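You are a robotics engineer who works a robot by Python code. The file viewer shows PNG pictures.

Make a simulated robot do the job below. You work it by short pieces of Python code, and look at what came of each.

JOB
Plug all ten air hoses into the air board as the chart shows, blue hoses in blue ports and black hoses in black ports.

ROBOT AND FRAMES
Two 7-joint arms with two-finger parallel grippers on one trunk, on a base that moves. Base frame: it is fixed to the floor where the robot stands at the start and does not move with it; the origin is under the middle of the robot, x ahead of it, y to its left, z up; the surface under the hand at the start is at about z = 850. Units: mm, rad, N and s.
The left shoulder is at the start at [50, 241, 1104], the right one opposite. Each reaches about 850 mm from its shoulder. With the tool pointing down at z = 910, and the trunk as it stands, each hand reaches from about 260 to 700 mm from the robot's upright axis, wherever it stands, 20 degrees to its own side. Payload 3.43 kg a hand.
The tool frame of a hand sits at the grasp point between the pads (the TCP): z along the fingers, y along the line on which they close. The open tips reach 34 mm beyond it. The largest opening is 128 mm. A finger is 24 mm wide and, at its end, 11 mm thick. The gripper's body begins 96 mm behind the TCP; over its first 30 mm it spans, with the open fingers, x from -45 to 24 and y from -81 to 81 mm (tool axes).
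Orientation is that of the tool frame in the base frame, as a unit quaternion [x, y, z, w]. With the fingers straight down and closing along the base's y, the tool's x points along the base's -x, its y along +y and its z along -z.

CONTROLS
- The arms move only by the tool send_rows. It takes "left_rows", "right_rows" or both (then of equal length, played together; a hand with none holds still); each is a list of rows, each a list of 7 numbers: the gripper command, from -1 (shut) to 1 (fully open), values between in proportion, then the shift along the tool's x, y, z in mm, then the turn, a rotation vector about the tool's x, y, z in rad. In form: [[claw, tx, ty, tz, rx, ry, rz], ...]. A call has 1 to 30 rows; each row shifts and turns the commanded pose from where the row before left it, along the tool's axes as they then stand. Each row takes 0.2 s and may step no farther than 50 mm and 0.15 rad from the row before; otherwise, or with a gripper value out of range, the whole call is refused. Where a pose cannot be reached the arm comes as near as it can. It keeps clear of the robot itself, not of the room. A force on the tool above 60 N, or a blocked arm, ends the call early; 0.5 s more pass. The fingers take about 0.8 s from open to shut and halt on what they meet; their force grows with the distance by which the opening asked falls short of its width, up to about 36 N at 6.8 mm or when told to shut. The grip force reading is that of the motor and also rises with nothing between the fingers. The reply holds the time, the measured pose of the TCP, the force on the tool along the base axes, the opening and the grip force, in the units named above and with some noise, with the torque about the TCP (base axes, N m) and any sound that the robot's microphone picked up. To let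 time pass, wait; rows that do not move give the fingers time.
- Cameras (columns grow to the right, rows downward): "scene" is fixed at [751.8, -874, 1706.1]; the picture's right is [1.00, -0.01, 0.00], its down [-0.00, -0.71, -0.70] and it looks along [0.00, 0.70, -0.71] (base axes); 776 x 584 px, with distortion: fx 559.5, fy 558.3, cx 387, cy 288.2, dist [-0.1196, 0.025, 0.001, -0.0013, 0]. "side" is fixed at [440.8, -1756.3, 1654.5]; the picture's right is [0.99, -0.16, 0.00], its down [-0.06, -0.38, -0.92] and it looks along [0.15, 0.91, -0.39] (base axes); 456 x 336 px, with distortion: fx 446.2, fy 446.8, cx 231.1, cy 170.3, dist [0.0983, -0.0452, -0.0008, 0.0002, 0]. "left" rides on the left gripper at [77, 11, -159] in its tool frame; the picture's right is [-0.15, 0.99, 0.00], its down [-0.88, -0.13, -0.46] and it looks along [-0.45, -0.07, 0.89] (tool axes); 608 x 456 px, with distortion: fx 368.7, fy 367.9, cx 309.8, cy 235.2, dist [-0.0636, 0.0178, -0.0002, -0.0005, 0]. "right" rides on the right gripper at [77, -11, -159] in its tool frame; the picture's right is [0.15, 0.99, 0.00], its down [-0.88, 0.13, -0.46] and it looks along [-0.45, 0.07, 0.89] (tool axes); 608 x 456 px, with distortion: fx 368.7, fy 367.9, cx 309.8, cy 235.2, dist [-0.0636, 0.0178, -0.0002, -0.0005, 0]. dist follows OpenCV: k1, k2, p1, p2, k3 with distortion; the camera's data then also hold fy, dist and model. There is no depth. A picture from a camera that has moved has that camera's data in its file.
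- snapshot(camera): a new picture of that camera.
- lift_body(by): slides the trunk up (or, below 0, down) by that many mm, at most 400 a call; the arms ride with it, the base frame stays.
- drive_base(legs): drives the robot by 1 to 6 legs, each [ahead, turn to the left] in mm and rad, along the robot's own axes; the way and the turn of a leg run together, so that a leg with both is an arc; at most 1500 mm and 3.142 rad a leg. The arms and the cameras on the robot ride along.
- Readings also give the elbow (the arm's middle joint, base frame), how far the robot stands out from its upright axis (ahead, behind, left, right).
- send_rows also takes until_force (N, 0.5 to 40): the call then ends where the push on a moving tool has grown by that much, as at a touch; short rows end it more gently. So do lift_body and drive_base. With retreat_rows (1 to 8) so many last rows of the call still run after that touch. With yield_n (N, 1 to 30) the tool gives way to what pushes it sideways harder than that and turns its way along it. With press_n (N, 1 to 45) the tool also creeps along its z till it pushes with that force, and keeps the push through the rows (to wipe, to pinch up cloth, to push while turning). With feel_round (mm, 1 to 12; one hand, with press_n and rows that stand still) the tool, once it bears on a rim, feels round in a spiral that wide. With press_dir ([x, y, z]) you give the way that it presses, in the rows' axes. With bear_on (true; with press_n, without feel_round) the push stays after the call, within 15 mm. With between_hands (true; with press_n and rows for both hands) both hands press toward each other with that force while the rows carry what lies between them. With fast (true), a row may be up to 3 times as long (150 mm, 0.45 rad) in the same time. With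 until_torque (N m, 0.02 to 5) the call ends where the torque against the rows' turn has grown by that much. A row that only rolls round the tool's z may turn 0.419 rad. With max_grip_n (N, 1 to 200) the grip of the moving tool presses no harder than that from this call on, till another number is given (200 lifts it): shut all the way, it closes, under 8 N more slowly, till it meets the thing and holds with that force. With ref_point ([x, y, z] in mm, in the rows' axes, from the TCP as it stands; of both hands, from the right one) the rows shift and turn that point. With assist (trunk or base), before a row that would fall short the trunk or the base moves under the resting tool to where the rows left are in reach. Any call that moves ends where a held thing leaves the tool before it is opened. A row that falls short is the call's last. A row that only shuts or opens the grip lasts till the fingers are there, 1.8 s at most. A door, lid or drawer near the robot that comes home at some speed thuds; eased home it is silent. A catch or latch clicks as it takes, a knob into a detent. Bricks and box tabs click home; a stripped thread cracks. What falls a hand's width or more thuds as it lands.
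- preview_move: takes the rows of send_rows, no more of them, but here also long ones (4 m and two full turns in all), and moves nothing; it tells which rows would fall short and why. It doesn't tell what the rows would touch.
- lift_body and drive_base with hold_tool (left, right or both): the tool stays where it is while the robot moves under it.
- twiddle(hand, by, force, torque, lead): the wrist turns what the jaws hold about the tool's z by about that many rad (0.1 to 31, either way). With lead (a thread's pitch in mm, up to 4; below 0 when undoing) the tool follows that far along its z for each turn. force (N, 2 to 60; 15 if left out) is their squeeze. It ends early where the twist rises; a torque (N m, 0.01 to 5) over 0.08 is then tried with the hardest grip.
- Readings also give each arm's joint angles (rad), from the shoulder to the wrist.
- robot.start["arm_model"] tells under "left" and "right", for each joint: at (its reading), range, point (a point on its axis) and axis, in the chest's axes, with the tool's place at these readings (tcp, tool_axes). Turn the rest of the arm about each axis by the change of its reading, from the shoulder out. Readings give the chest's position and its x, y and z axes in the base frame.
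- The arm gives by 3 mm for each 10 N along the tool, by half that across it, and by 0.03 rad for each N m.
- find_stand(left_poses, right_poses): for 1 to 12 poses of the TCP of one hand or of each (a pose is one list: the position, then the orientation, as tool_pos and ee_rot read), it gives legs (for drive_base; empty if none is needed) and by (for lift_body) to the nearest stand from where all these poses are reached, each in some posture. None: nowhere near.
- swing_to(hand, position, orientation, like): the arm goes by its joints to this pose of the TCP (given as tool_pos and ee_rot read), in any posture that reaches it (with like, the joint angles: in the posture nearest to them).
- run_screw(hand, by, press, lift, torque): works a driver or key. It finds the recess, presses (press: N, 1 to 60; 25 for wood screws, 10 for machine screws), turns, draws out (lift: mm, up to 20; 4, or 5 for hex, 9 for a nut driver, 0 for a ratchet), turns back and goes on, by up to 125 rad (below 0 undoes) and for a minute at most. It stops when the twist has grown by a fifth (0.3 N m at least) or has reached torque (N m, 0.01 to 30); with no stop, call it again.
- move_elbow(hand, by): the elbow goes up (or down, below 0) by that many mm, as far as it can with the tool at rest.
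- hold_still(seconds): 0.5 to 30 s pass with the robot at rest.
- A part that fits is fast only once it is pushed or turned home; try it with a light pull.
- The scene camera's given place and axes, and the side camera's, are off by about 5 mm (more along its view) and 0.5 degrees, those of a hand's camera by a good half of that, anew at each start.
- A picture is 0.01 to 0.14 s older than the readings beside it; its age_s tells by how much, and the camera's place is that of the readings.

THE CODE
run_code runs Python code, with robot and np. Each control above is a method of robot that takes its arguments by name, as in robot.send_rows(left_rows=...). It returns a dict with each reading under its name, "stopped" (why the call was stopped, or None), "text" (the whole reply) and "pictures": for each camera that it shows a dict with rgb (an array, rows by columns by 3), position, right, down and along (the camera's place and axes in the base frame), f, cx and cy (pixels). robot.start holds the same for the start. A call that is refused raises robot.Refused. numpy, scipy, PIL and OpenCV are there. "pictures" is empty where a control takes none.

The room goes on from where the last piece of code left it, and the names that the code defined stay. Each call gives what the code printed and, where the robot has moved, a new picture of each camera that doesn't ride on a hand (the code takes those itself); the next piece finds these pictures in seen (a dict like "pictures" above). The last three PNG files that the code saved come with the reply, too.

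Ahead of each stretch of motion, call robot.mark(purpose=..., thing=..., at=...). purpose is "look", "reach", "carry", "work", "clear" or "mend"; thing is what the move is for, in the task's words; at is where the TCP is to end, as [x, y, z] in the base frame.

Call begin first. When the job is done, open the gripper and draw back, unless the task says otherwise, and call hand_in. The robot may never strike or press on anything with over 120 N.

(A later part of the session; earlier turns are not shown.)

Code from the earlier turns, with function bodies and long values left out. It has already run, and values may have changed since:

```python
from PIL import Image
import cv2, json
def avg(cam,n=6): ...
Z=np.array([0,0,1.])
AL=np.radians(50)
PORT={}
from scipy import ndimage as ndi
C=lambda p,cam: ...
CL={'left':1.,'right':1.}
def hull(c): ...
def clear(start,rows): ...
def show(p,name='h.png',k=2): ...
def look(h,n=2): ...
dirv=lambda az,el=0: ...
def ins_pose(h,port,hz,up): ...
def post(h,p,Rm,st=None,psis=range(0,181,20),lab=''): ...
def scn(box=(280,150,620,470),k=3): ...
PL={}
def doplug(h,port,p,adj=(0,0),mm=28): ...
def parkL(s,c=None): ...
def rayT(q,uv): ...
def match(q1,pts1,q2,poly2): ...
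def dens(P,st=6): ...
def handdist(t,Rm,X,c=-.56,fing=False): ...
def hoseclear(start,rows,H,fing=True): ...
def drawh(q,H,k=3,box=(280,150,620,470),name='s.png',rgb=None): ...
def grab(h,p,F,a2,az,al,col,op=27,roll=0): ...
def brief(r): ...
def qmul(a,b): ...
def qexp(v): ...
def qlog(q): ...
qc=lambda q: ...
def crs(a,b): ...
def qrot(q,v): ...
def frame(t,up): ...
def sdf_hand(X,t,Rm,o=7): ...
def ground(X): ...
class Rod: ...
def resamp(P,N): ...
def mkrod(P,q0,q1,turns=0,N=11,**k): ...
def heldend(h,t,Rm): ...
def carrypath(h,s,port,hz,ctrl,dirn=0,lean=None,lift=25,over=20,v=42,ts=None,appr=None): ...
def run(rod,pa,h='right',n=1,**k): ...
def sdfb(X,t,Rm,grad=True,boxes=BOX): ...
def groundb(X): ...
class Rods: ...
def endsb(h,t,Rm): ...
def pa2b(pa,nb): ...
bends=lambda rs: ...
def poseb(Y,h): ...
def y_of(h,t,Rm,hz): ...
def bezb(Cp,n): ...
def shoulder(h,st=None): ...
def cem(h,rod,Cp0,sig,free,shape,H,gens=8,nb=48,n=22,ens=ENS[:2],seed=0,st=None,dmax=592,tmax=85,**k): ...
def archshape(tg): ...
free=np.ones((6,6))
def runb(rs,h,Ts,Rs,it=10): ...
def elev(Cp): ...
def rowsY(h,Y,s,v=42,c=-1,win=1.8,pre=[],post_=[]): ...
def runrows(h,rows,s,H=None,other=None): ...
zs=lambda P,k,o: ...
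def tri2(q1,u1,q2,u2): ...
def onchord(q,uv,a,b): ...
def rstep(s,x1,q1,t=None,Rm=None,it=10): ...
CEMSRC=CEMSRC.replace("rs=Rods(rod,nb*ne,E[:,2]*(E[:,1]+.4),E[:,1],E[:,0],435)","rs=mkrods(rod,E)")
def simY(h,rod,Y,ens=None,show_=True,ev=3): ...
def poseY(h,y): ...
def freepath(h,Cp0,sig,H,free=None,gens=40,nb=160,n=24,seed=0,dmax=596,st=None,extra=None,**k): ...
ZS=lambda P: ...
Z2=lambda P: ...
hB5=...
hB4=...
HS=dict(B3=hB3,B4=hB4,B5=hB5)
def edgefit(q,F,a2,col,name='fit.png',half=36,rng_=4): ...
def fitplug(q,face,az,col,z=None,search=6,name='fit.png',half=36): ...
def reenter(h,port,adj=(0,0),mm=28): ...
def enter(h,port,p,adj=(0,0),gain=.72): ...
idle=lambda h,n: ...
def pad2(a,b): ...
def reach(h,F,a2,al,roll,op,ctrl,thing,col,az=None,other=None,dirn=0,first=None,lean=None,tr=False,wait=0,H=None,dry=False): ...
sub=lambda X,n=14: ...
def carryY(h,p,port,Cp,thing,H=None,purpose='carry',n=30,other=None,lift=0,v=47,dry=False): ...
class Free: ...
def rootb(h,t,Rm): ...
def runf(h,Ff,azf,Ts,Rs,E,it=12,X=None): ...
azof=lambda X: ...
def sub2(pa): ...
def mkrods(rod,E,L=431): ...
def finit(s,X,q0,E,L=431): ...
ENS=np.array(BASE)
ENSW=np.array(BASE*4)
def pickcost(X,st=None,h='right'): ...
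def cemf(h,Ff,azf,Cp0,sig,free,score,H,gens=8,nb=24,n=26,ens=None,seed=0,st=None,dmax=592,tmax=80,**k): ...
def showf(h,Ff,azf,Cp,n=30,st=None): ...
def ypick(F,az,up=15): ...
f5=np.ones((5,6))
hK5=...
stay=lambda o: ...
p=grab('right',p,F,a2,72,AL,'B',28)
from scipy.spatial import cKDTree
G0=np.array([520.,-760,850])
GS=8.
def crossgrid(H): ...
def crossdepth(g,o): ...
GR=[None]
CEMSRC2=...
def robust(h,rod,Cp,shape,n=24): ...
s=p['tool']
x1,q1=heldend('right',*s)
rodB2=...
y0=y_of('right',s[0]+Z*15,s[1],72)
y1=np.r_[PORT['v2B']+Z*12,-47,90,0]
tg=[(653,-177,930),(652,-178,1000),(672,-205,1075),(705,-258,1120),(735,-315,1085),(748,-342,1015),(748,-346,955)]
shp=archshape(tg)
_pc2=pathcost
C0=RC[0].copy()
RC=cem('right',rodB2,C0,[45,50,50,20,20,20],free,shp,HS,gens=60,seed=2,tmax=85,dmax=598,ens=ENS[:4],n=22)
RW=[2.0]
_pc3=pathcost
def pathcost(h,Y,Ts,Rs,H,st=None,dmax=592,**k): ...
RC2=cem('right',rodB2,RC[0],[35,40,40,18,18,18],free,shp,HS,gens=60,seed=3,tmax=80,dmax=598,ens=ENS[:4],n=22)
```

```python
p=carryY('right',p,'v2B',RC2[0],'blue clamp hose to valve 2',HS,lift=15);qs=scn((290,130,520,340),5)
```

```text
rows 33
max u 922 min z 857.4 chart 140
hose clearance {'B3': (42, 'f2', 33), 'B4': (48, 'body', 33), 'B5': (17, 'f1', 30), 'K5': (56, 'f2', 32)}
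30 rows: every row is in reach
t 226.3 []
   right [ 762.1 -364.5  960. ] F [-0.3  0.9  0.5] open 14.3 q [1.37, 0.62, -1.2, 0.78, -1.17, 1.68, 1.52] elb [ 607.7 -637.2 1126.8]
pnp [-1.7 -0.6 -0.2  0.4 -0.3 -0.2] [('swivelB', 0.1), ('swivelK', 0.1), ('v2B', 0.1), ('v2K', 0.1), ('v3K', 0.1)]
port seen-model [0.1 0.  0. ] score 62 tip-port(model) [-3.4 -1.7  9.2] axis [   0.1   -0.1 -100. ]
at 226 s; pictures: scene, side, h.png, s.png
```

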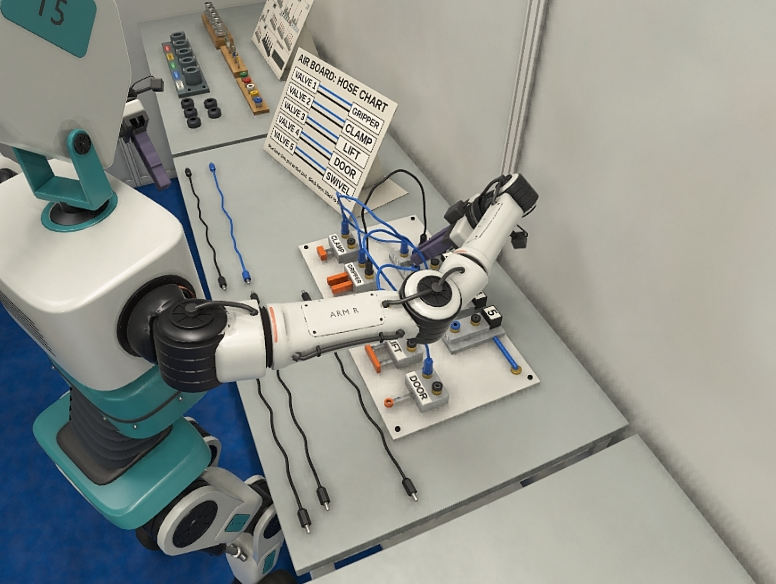

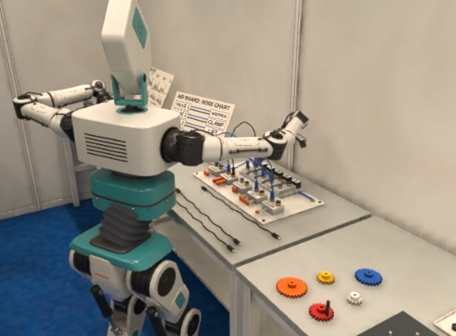

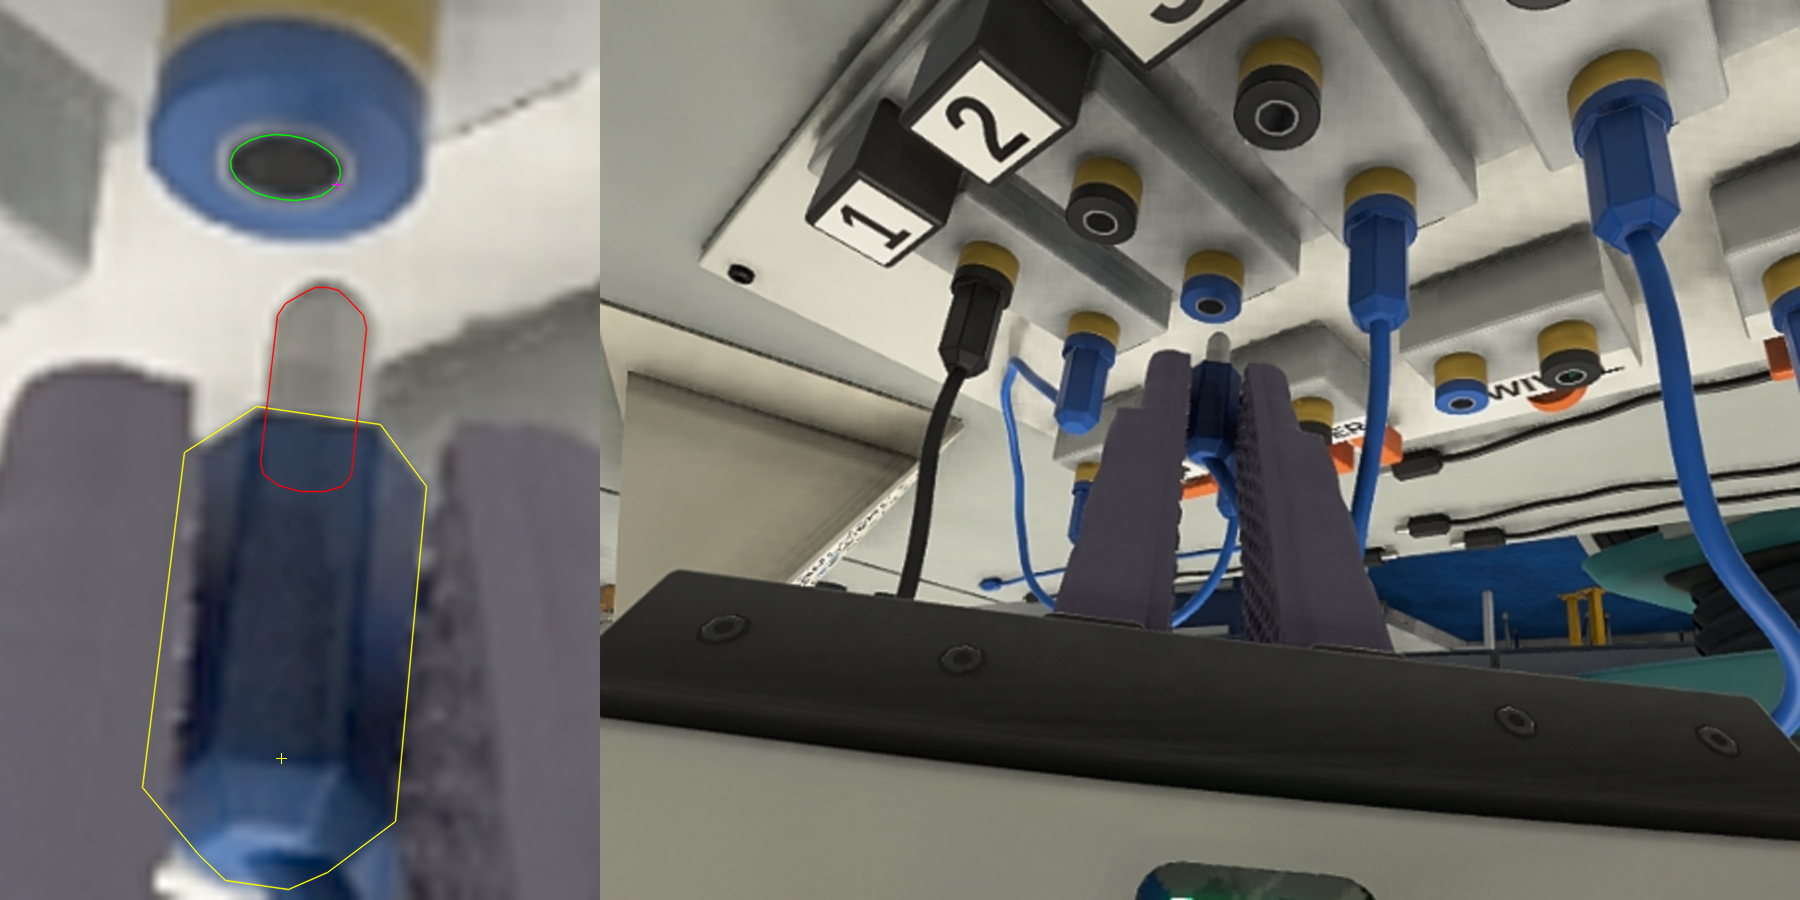

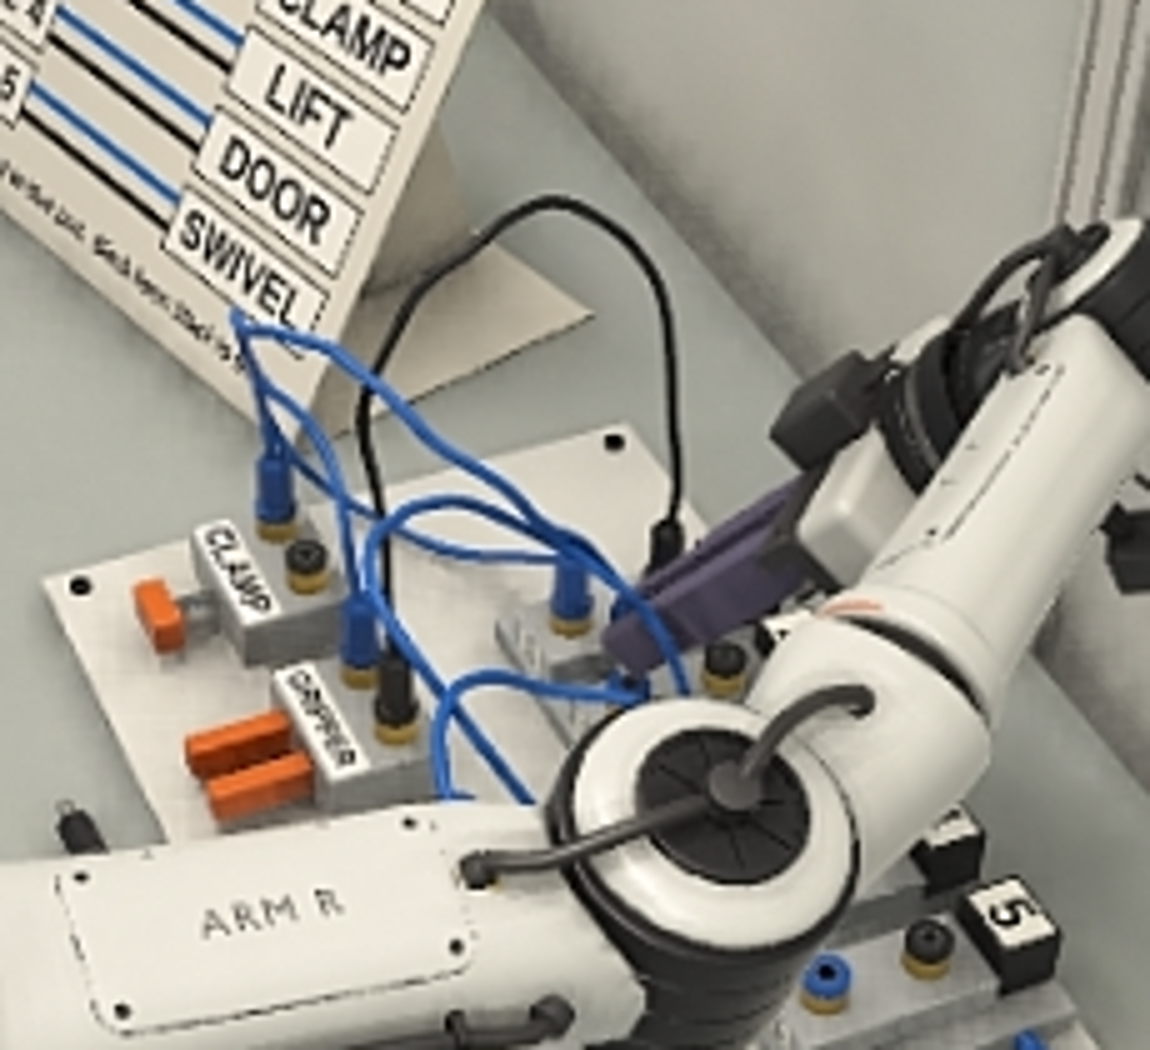

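```python
ok=doplug('right','v2B',p,adj=(.5,.3),mm=26);p=look('right');show(p);print(ok)
S=avg('side',3);qd=C(S,'side');drawh(qd,[hK5,hB4,hB5],9,(200,110,310,220),'a.png',S['rgb'])
```

```text
t 228.1 []
   right [ 764.7 -363.4  943.1] F [ 0.8 -0.2  3.7] open 14.3 q [1.35, 0.58, -1.21, 0.71, -1.18, 1.68, 1.47] elb [ 610.5 -628.1 1124.5]
tip-port [ 1.   0.6 -7.3]
t 230.0 ['heard: snap']
   right [ 764.4 -363.4  936.4] F [-0.2 -0.7 16.6] open 14.3 q [1.34, 0.57, -1.21, 0.68, -1.17, 1.67, 1.44] elb [ 611.  -628.6 1121.5]
tip-port [  0.5   0.9 -12.8] heard snap
pnp [-0.7 -0.6 -0.5  0.5 -0.7 -0.5] [('swivelB', 0.0), ('swivelK', 0.2), ('v2K', 0.1), ('v3K', 0.1), ('v4K', 0.1)]
face-port [ 0.1  0.2 -0.5]
t 230.7 []
   right [ 765.1 -362.3  937.3] F [-2.1  2.1 -6.8] open 14.3 q [1.35, 0.58, -1.21, 0.7, -1.18, 1.67, 1.46] elb [ 608.  -625.4 1123.5]
pull -6.8 tip-port [  1.1   0.9 -13.7]
t 232.0 []
   right [ 764.6 -361.2  936.9] F [ 0.4 -0.3  0.5] open 26.6 q [1.35, 0.58, -1.21, 0.7, -1.18, 1.67, 1.46] elb [ 609.8 -624.1 1120.7]
True
at 233 s; pictures: scene, side, h.png, a.png
```

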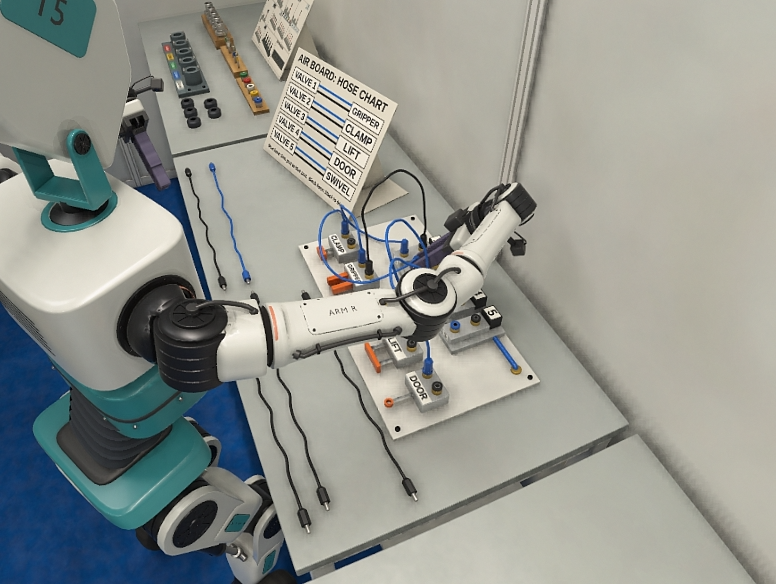

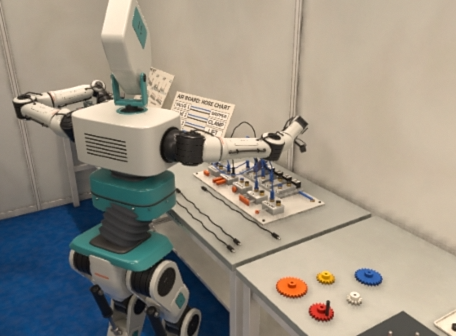

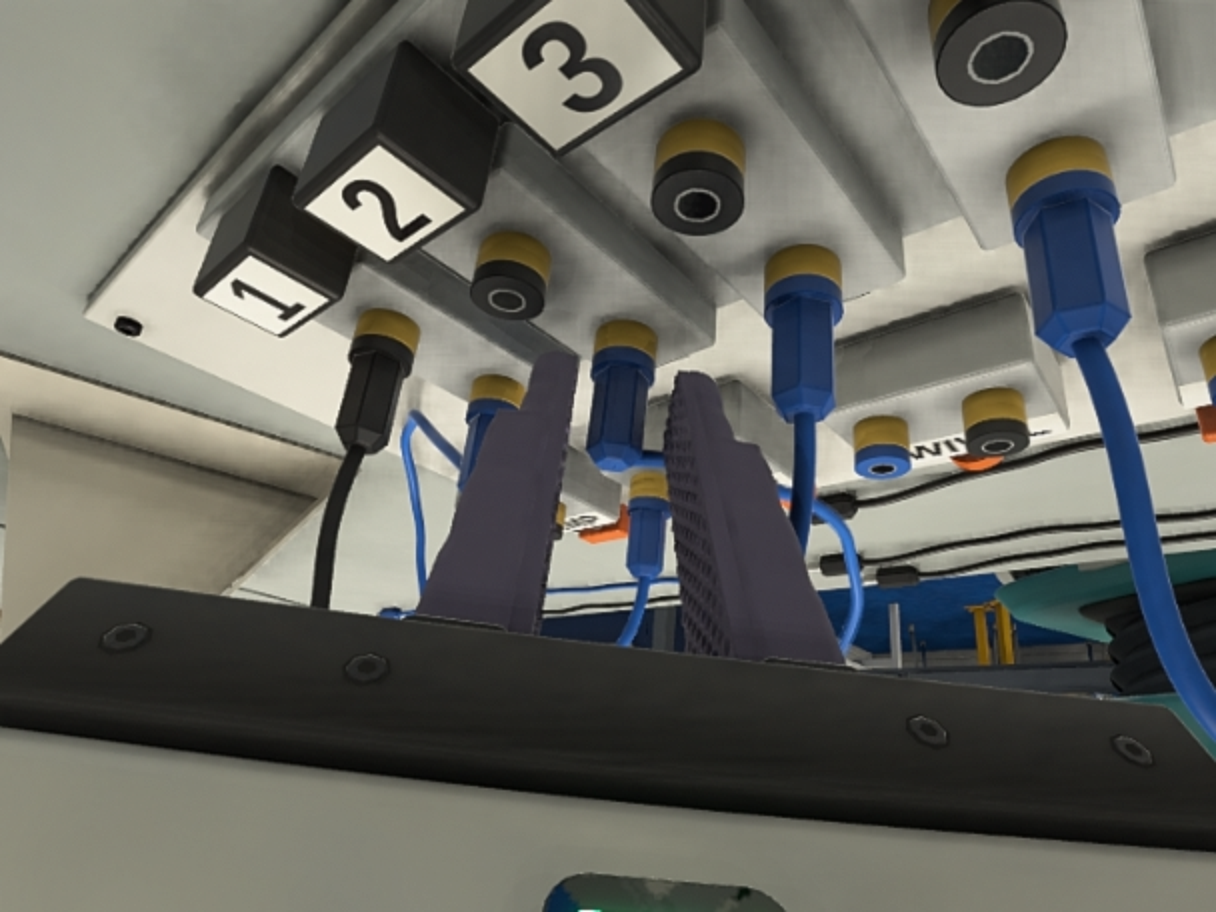

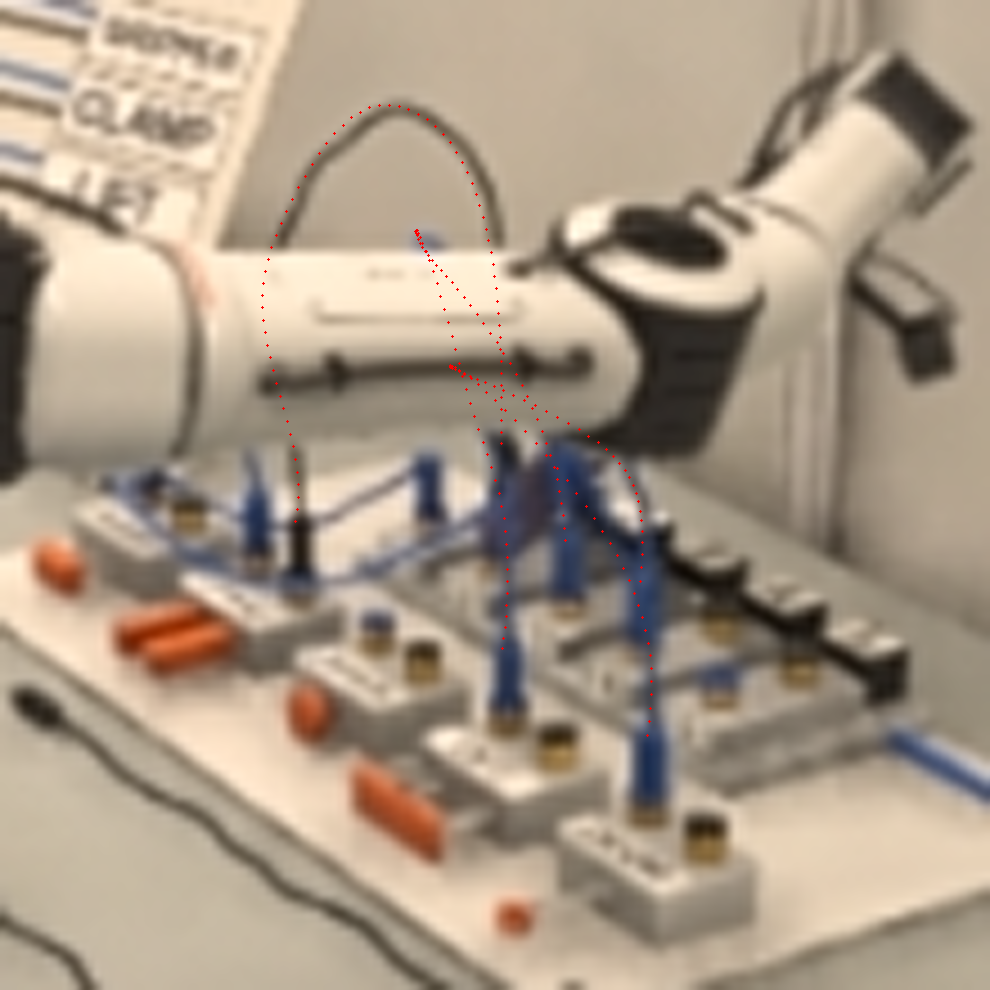

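```python
RW[0]=1.
def retreat(h,p,hz,mid,end,H,back=32,**k):
    s=p['tool'];A_=(s[0]-s[1][:,2]*back+Z*6,s[1]);ya=y_of(h,*A_,hz)
    Cr=freepath(h,[ya]+list(mid)+[end],[25,25,30,15,15,15],H,fw=26,gens=25,mg=22,**k)
    rows=rowsY(h,bezb(Cr[None],16)[0],s,c=CL[h],pre=[(A_[0],A_[1],CL[h],24)],v=44);clear(s,rows);hoseclear(s,rows,H);return rows
rowsR=retreat('right',p,-47,[(790,-375,1020,-55,80,0),(790,-375,1150,-55,65,0)],(740,-370,1175,-35,62,0),HS)
F,a2=PL['B1r']
p,F,a2=reach('left',F,a2,AL,0,28,[(400,-130,1010)],'blue hose for the swivel','B',other=rowsR,dirn=1);show(p)
pr=look('right');show(pr,'b.png');qr=C(pr,'right')
```

```text
cost 12 {'q6': 7.4, 'rows': 4.4, 'smooth': 0.2} [[762, -360, 919, -47, 90, 0], [793, -349, 996, -47, 79, 2], [767, -360, 1085, -42, 70, 2], [740, -370, 1175, -35, 62, 0]]
max u 936 min z 908.5 chart 204
hose clearance {'B3': (38, 'f2', 1), 'B4': (41, 'body', 1), 'B5': (10, 'f1', 1), 'K5': (43, 'f2', 1)}
max u 486 min z 876.2 chart 205
d 443
16 every row is in reach
t 236.1 []
   left [ 418.8 -152.2  909.1] F [-0.3  0.  -0.2] open 27.5 q [1.49, 0.87, -1.83, 1.68, -0.73, 1.15, -1.64] elb [ 144.1   99.6 1151.9]
   right [ 740.1 -369.6 1236.3] F [ 0.1 -0.1 -0.5] open 26.4 q [2.18, 0.3, -1.98, 0.53, -0.86, 2.0, 1.41] elb [ 559.5 -565.9 1344. ]
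plug face [ 417.1 -197.5  856.8] az 268.1 score 711
at 236 s; pictures: scene, side, fit.png, h.png, b.png
```

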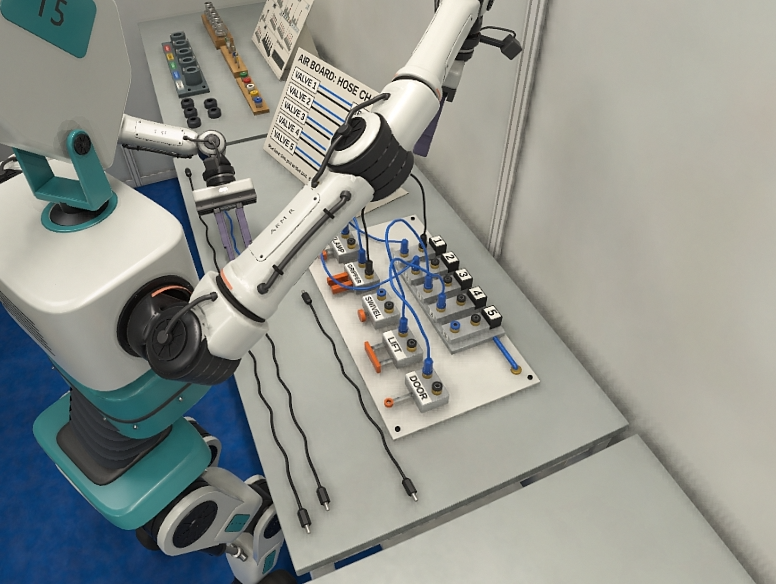

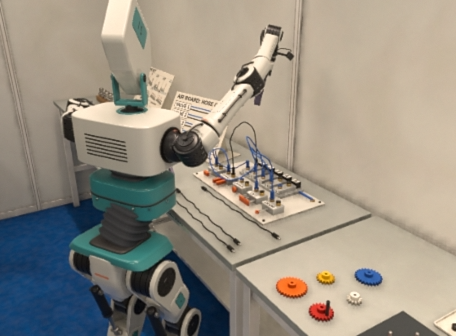

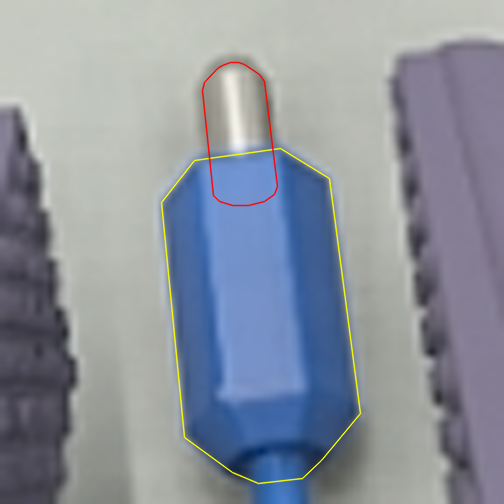

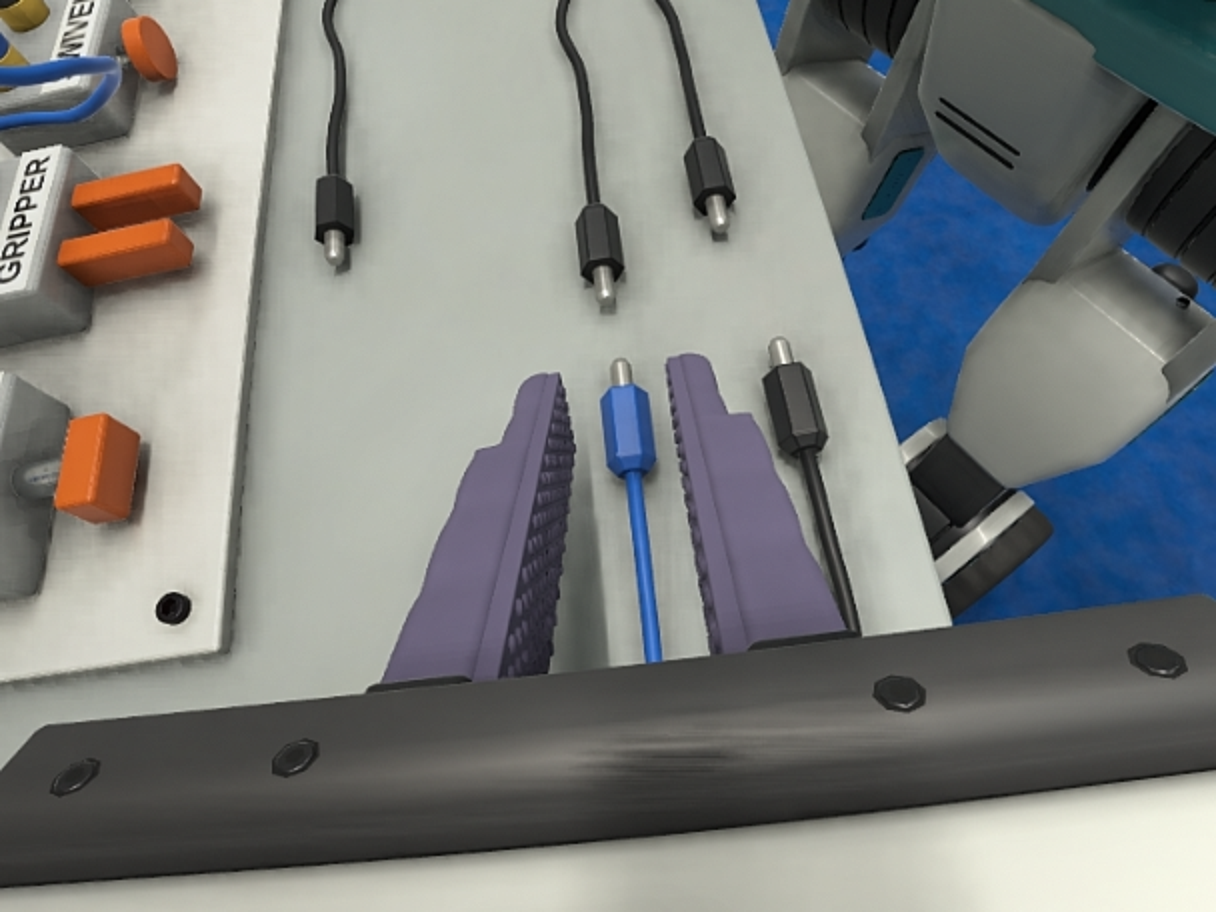

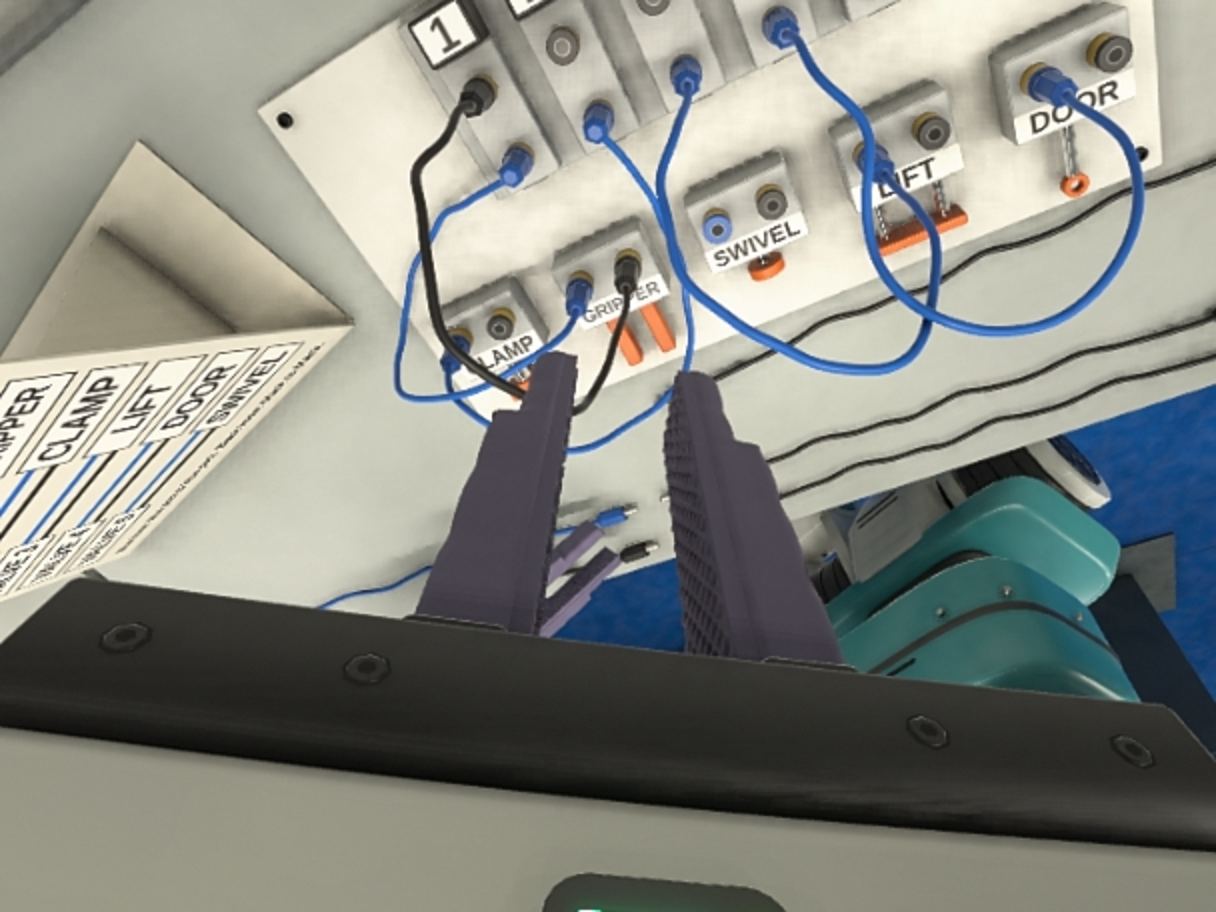

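```python
p=grab('left',p,F,a2,a2,AL,'B',28)
pr=look('right');qr=C(pr,'right');qs=scn((290,160,500,340),5);S=avg('side',3);qd=C(S,'side');Image.fromarray(cv2.resize(S['rgb'][120:210,190:290],None,fx=10,fy=10,interpolation=cv2.INTER_CUBIC)).save('a.png')
```

```text
max u 485 min z 849.3 chart 197
5 rows: every row is in reach
t 237.9 []
   left [ 419.6 -162.3  880.7] F [-0.8  1.   3.2] open 14.4 q [1.43, 0.84, -1.84, 1.66, -0.76, 1.1, -1.66] elb [ 156.2   96.  1140. ]
corner [ 417.4 -181.6  850. ] flat False hgt seen 6.8
held: hgt 6.9 slide 2.3 edge 6.3
at 238 s; pictures: scene, side, fit.png, s.png, a.png
```

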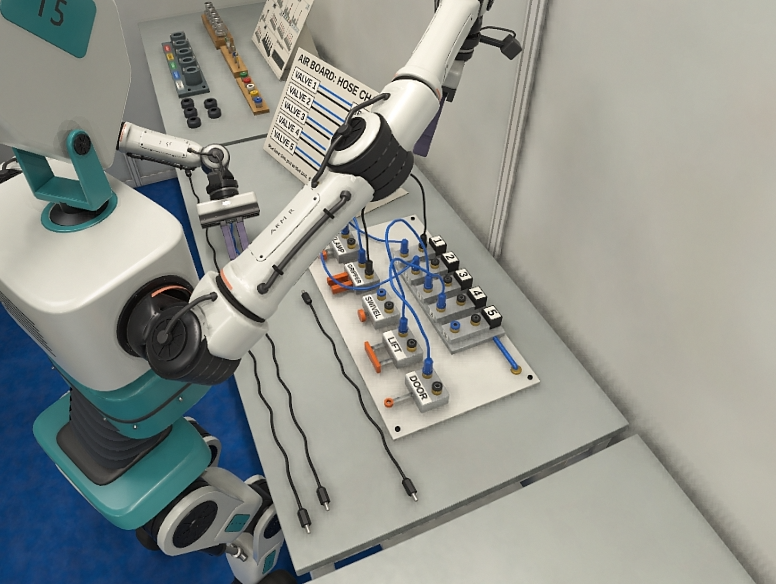

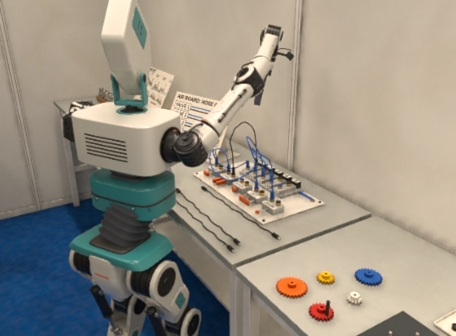

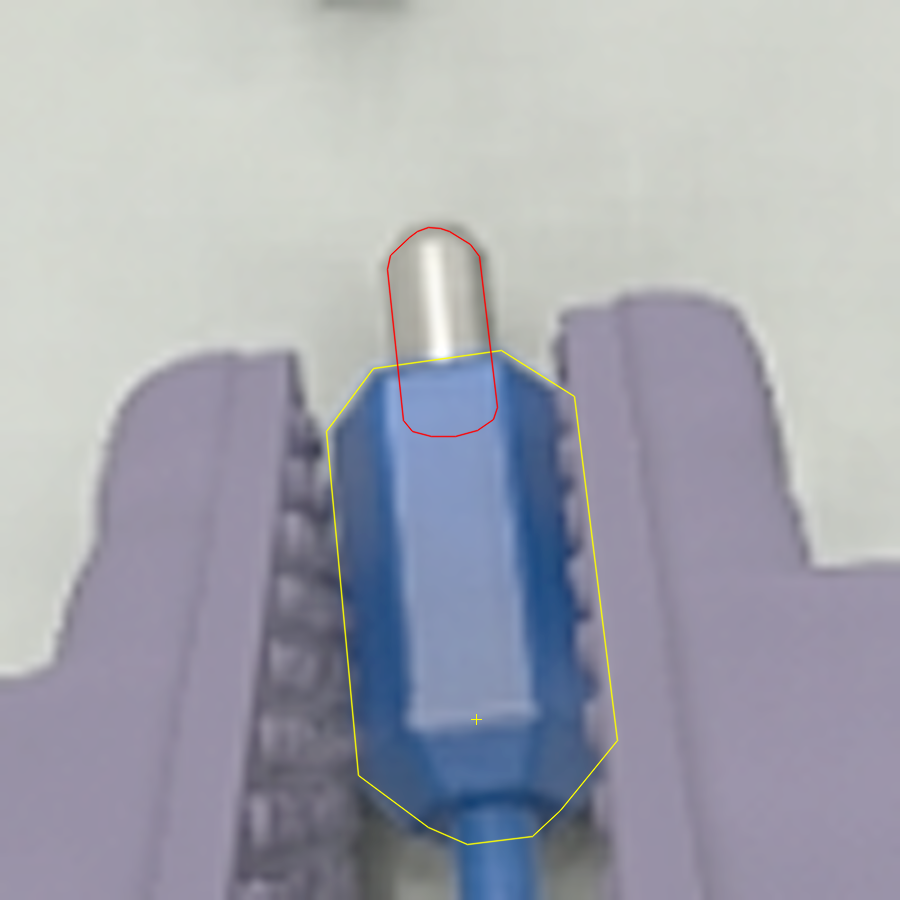

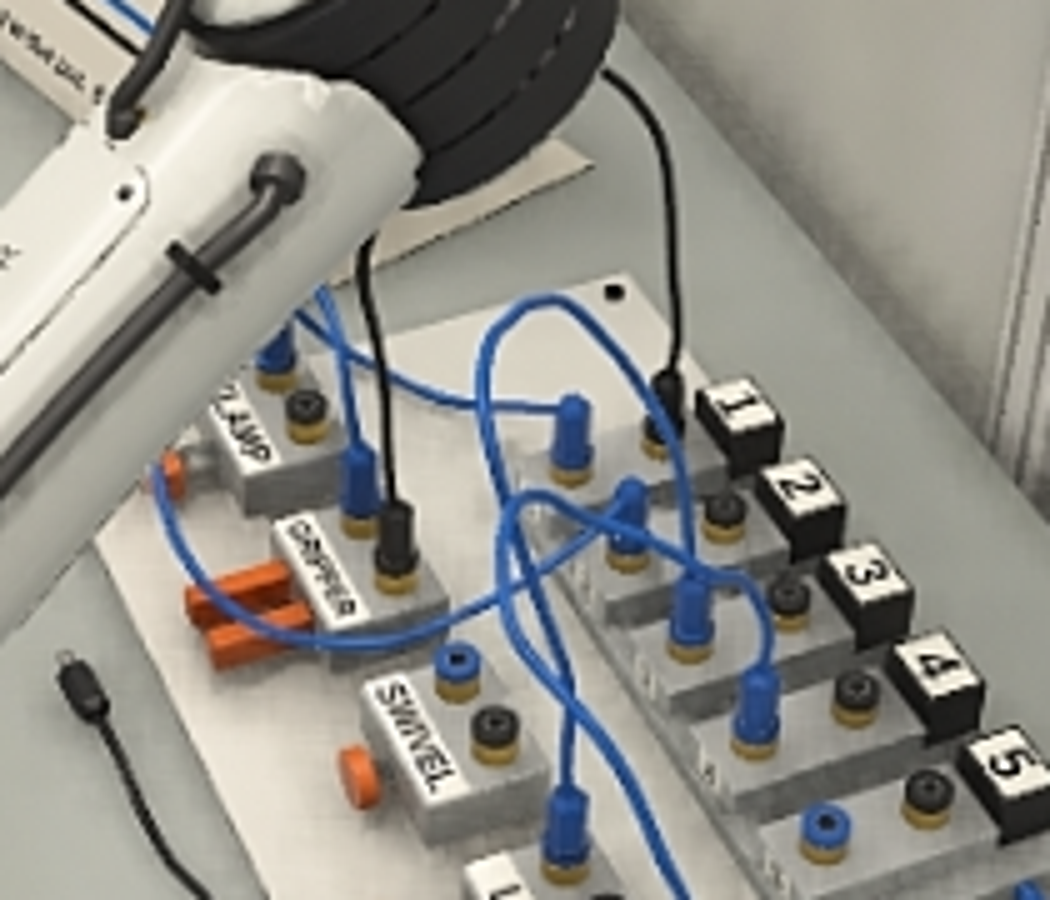

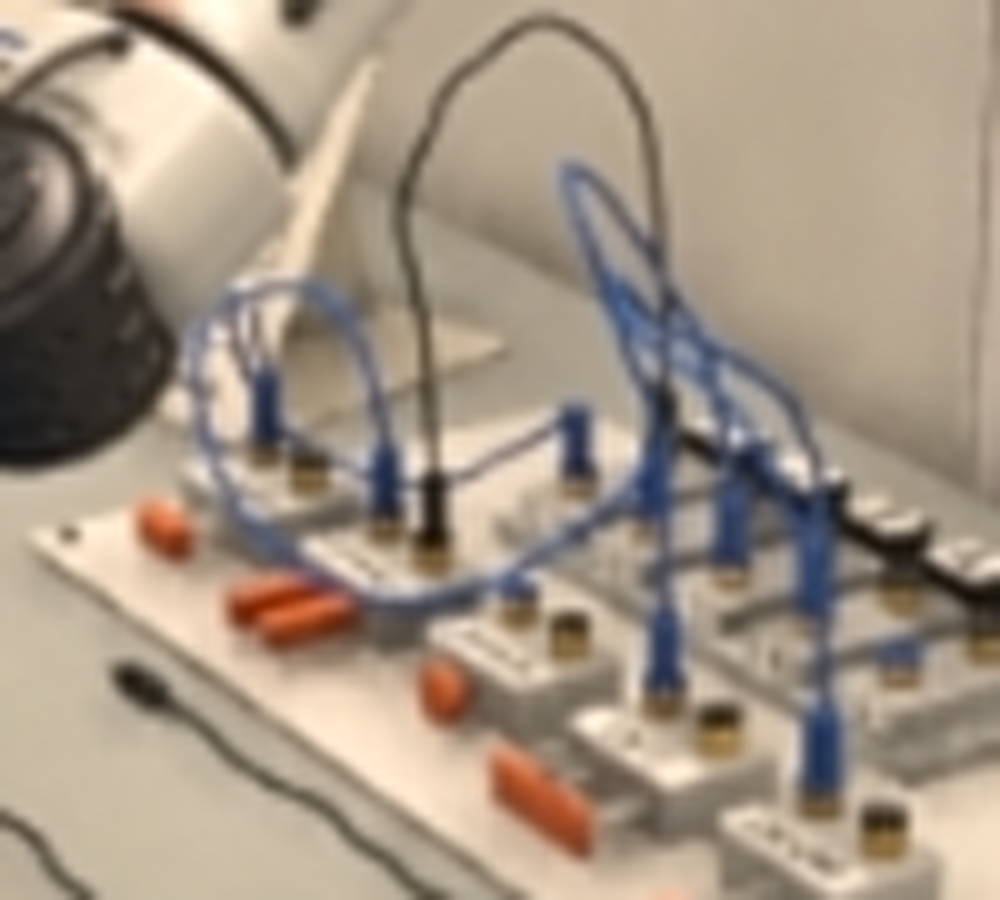

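```python
m=match(qr,Z2([(615,148),(645,188),(672,245),(688,310),(686,368),(662,405),(620,432),(575,450)]),qs,ZS([(630,510),(560,560),(500,600),(430,632),(360,645),(290,640),(230,605),(185,555),(160,500),(157,468)]))
m2=match(qr,Z2([(450,380),(460,403),(485,424)]),qd,zs([(262,375),(250,330),(235,300),(205,325),(192,365),(200,430),(225,500)],10,(190,120)))
kk=match(qr,Z2([(455,125),(420,165),(422,230),(438,310),(465,360),(520,393),(585,403),(610,350)]),qd,zs([(662,390),(660,260),(645,120),(600,50),(548,20),(500,45),(445,95),(403,200),(415,290),(430,400),(432,470)],10,(190,120)))
```

```text
[307.2  73.8] -> [ 730.9 -348.   909.1] e 0.6
[322.2  93.8] -> [ 698.4 -352.5  900.2] e 0.5
[335.8 122.2] -> [ 650.3 -349.9  884.5] e 0.4
[343.8 154.8] -> [ 603.  -341.   890.9] e 1.0
[342.8 183.8] -> [ 573.6 -325.6  916.7] e 0.2
[330.8 202.2] -> [ 563.6 -301.8  935.9] e 0.0
[309.8 215.8] -> [ 562.9 -268.1  948.4] e 8.6
[287.2 224.8] -> [ 558.2 -227.7  941.8] e 33.7
[224.8 189.8] -> [ 650.7 -178.6  943. ] e 0.4
[229.8 201.2] -> [ 641.1 -185.7  963.5] e 0.1
[242.2 211.8] -> [ 616.8 -189.5  959.8] e 0.1
[227.2  62.2] -> [ 792.8 -288.6  972.4] e 0.4
[209.8  82.2] -> [ 791.3 -282.5 1028.4] e 0.2
[210.8 114.8] -> [ 734.2 -193.7  873.2] e 0.5
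[218.8 154.8] -> [ 748.3 -283.1 1100.6] e 0.4
[232.2 179.8] -> [ 725.3 -282.6 1106.2] e 0.2
[259.8 196.2] -> [ 680.  -275.3 1064.3] e 0.1
[292.2 201.2] -> [ 690.5 -323.4 1118.4] e 0.2
[304.8 174.8] -> [ 653.1 -309.7 1004.3] e 0.0
at 238 s; pictures: none, as the robot has not moved
```

```python
hB2=dens([(653,-177,930),(641,-184,963),(617,-192,975),(585,-220,972),(566,-265,955),(564,-302,936),(574,-326,917),(603,-341,891),(650,-350,885),(698,-352,897),(731,-348,912),(748,-346,930)])
hK5=dens([(653,-318,930),(653,-309,1000),(662,-288,1045),(690,-282,1082),(728,-282,1108),(765,-283,1088),(790,-282,1030),(793,-288,972),(793,-288,930)]);HS.update(B2=hB2,K5=hK5)
def crossgrid(H):
    g=np.zeros((48,92,42),np.float32)
    for X in H.values():
        a,b=X[0],X[-1];Pf=[]
        for ch in (a+np.linspace(0,1,len(X))[:,None]*(b-a)-Z*40,X*[1,1,0]+Z*850):Pf.append((X[None]+np.linspace(0,1,36)[:,None,None]*(ch-X)[None]).reshape(-1,3))
        Pf=np.vstack(Pf);dp=cKDTree(X).query(Pf)[0]+6;ij=np.round((Pf-G0)/GS).astype(int);ok=((ij>=0)&(ij<g.shape)).all(1);np.maximum.at(g,tuple(ij[ok].T),dp[ok])
    return ndi.maximum_filter(g,3)
GR[0]=crossgrid(dict(B2=hB2,K5=hK5))
def sc1(o):
    cd=crossdepth(GR[0],o);return pickcost(o[:,-1])+cd.max(1)*.25+cd[:,-1]*.2+np.abs(azof(o[:,-1])-105)*.15
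s=p['tool'];y0=y_of('left',s[0]+Z*15,s[1],268)
for hz in (200,215):
    hp,hR=ins_pose('left','swivelB',hz,-13);print(hz,{n:round(handdist(hp,hR,X,-.6,True)[0]) for n,X in HS.items()});post('left',hp,hR,psis=range(80,161,20))
y1=np.r_[PORT['swivelB']+Z*12,205,90,0]
RD=cemf('left',(420,288),90,[y0,(430,-300,960,255,15,0),(500,-400,1020,225,60,0),(620,-400,990,205,90,0),y1],[30,40,25,15,15,15],f5,sc1,HS,gens=30,tmax=60,n=22,ens=ENS[:4]);print(np.round(bezb(RD[0][None],8)[0]).astype(int).tolist())
```

```text
200 {'B3': 75, 'B4': 33, 'B5': 31, 'K5': 38, 'B2': 21}
 left d 489
   psi 80 m 0.08 [1.36, -0.33, -1.58, 1.42, -2.48, 1.6, -1.57] elb [ 371.1 -167.3 1114.1]
   psi 100 m 0.05 [1.59, -0.35, -1.77, 1.42, -2.23, 1.44, -1.41] elb [ 377.7 -171.1 1177.5]
215 {'B3': 77, 'B4': 9, 'B5': 9, 'K5': 40, 'B2': 26}
 left d 528
gens 30 cost 34 {'rows': 10.0, 'free': 24.2}
[[416, -211, 872, 268, 0, 0], [409, -211, 897, 251, 17, 36], [614, -302, 1083, 207, 35, 27], [688, -342, 1057, 189, 83, 25], [653, -384, 914, 205, 90, 0]]
loose plug [(557, 13, 115), (580, 11, 116), (591, 15, 108), (598, 17, 112), (573, 10, 116), (569, 13, 114), (583, 14, 111), (597, 15, 110), (595, 18, 111), (558, 6, 118)] pick [0, 1, 1, 1, 1, 0, 0, 5, 1, 0]
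hose [[656, -365, 965], [659, -327, 975], [660, -289, 966], [659, -254, 949], [656, -220, 928], [651, -187, 907], [644, -153, 889], [635, -118, 874], [623, -83, 865], [609, -47, 858], [593, -12, 857]]
[[416, -211, 872, 268, 0, 0], [430, -218, 897, 257, 9, 14], [469, -237, 936, 244, 19, 22], [519, -261, 976, 230, 30, 25], [571, -288, 1006, 217, 44, 25], [616, -315, 1019, 207, 58, 23], [647, -340, 1009, 201, 72, 18], [660, -363, 974, 200, 83, 11], [653, -384, 914, 205, 90, 0]]
at 238 s; pictures: none, as the robot has not moved
```

```python
for hz in (178,186):
    hp,hR=ins_pose('left','swivelB',hz,-13);print(hz,{n:round(handdist(hp,hR,X,-.6,True)[0]) for n,X in HS.items()});post('left',hp,hR,psis=range(80,161,20))
def sc1(o):
    cd=crossdepth(GR[0],o);return pickcost(o[:,-1])+cd.max(1)*.12+cd[:,-1]*.12+np.abs(azof(o[:,-1])-105)*.15+np.maximum(o[:,:,3:8,0].max((1,2))-625,0)*.5
y1=np.r_[PORT['swivelB']+Z*12,182,90,0]
RD=cemf('left',(420,288),90,[y0,(425,-310,950,255,15,0),(480,-400,1010,220,60,0),(590,-395,975,185,90,0),y1],[30,40,25,15,15,15],f5,sc1,HS,gens=30,tmax=60,n=22,ens=ENS[:4]);print(np.round(bezb(RD[0][None],8)[0]).astype(int).tolist())
carryY('left',p,'swivelB',RD[0],'',HS,lift=15,dry=True)
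```

```text
178 {'B3': 74, 'B4': 63, 'B5': 64, 'K5': 34, 'B2': 17}
 left d 449
   psi 80 m 0.29 [1.35, -0.11, -1.57, 1.62, -2.44, 1.36, -1.89] elb [ 356. -103. 1110.]
   psi 100 m 0.26 [1.6, -0.14, -1.78, 1.62, -2.26, 1.18, -1.71] elb [ 364.7 -106.8 1181.3]
   psi 120 m 0.19 [1.84, -0.22, -1.99, 1.62, -2.1, 0.96, -1.54] elb [ 362.9 -132.9 1248.4]
   psi 140 m 0.06 [2.07, -0.34, -2.17, 1.62, -1.97, 0.74, -1.39] elb [ 351.  -178.1 1303. ]
186 {'B3': 75, 'B4': 52, 'B5': 52, 'K5': 36, 'B2': 18}
 left d 460
   psi 80 m 0.21 [1.35, -0.19, -1.58, 1.57, -2.47, 1.46, -1.76] elb [ 362.8 -125.  1111.1]
   psi 100 m 0.19 [1.6, -0.21, -1.78, 1.57, -2.26, 1.28, -1.58] elb [ 370.8 -128.9 1180.3]
   psi 120 m 0.12 [1.84, -0.29, -1.97, 1.57, -2.07, 1.07, -1.43] elb [ 367.7 -154.1 1245.4]
   psi 140 m 0.00 [2.06, -0.4, -2.15, 1.57, -1.9, 0.84, -1.31] elb [ 353.9 -197.3 1298.4]
gens 30 cost 34 {'rows': 13.7, 'free': 20.1}
[[416, -211, 872, 268, 0, 0], [392, -193, 943, 245, 13, 79], [476, -395, 973, 213, 82, 81], [679, -399, 932, 115, 152, 39], [653, -384, 914, 182, 90, 0]]
loose plug [(479, -3, 118), (492, -6, 116), (499, -3, 117), (509, 1, 118), (500, -3, 112), (493, 0, 117), (500, 0, 114), (508, -1, 115), (506, 1, 118), (485, -9, 115)] pick [0, 0, 0, 0, 0, 0, 0, 0, 0, 0]
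hose [[646, -366, 965], [633, -330, 973], [621, -294, 962], [611, -260, 944], [600, -227, 924], [589, -194, 904], [576, -162, 886], [562, -129, 872], [546, -94, 863], [530, -61, 858], [512, -27, 856]]
[[416, -211, 872, 268, 0, 0], [414, -219, 903, 255, 11, 32], [432, -252, 926, 239, 30, 52], [467, -293, 940, 220, 54, 61], [513, -333, 945, 198, 78, 60], [565, -365, 943, 178, 98, 51], [613, -383, 935, 164, 111, 37], [647, -389, 924, 162, 110, 19], [653, -384, 914, 182, 90, 0]]
rows 24
max u 660 min z 856.4 chart 185
hose clearance {'B3': (75, 'f1', 18), 'B4': (49, 'body', 24), 'B5': (52, 'body', 24), 'K5': (38, 'f1', 18), 'B2': (24, 'f1', 14)}
24 rows: every row is in reach
at 238 s; pictures: scene, side
```

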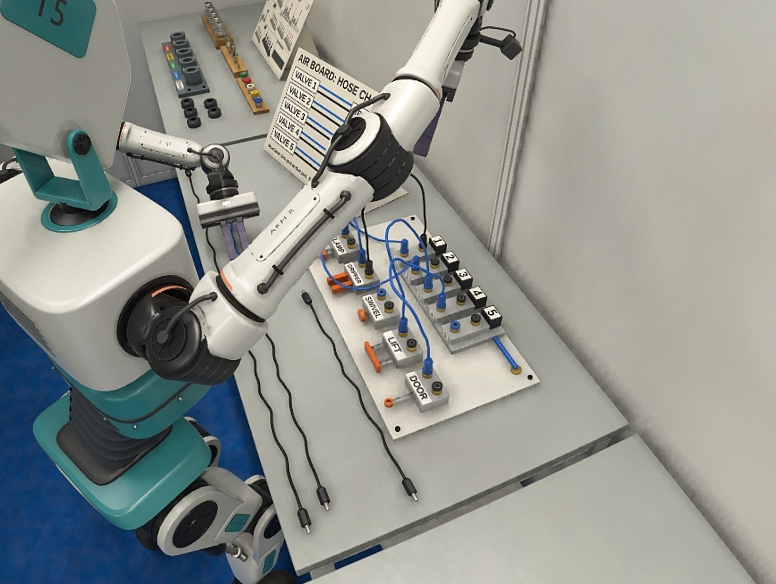

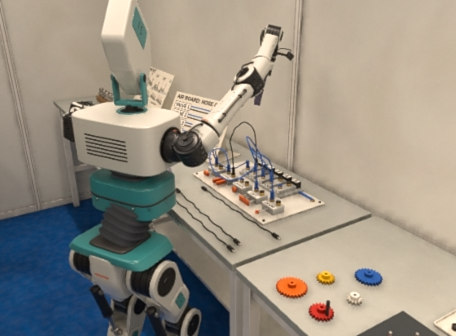

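```python
Cp=np.array([y0,(420,-290,935,255,15,10),(480,-385,975,215,60,20),(600,-394,950,180,95,8),y1]);showf('left',(420,288),90,Cp)
p=carryY('left',p,'swivelB',Cp,'blue hose to the swivel',HS,lift=15);pr=look('right');show(pr,'b.png')
```

```text
loose plug [(507, -20, 131), (527, -21, 135), (549, -12, 123), (552, -13, 128), (519, -15, 133), (519, -18, 130), (529, -16, 129), (560, -16, 128), (547, -12, 128), (503, -21, 134)] pick [4, 10, 0, 5, 7, 4, 4, 5, 3, 7]
hose [[662, -367, 965], [670, -330, 974], [673, -292, 965], [670, -257, 947], [663, -224, 927], [652, -192, 907], [638, -161, 890], [619, -130, 875], [597, -99, 865], [573, -69, 858], [548, -38, 857]]
rows 19
max u 660 min z 856.5 chart 200
hose clearance {'B3': (87, 'f1', 19), 'B4': (48, 'body', 18), 'B5': (52, 'body', 19), 'K5': (45, 'f1', 18), 'B2': (43, 'f1', 19)}
19 rows: every row is in reach
t 242.1 []
   left [ 629.5 -385.4  957.3] F [ 1.1 -0.4 -1.1] open 14.4 q [1.95, -0.26, -2.0, 1.61, -1.99, 0.97, -1.47] elb [ 356.8 -152.4 1272.8]
pnp [-0.4 -0.1 -0.4 -0.4 -0.5 -1.1] [('clampK', 0.1), ('swivelB', 0.1), ('swivelK', 0.1), ('liftK', 0.1), ('v5B', 0.3)]
port seen-model [-0.  -0.1  0. ] score 43 tip-port(model) [ 0.7 -0.1  7.7] axis [   0.1   -0.2 -100. ]
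at 242 s; pictures: scene, side, h.png, b.png
```

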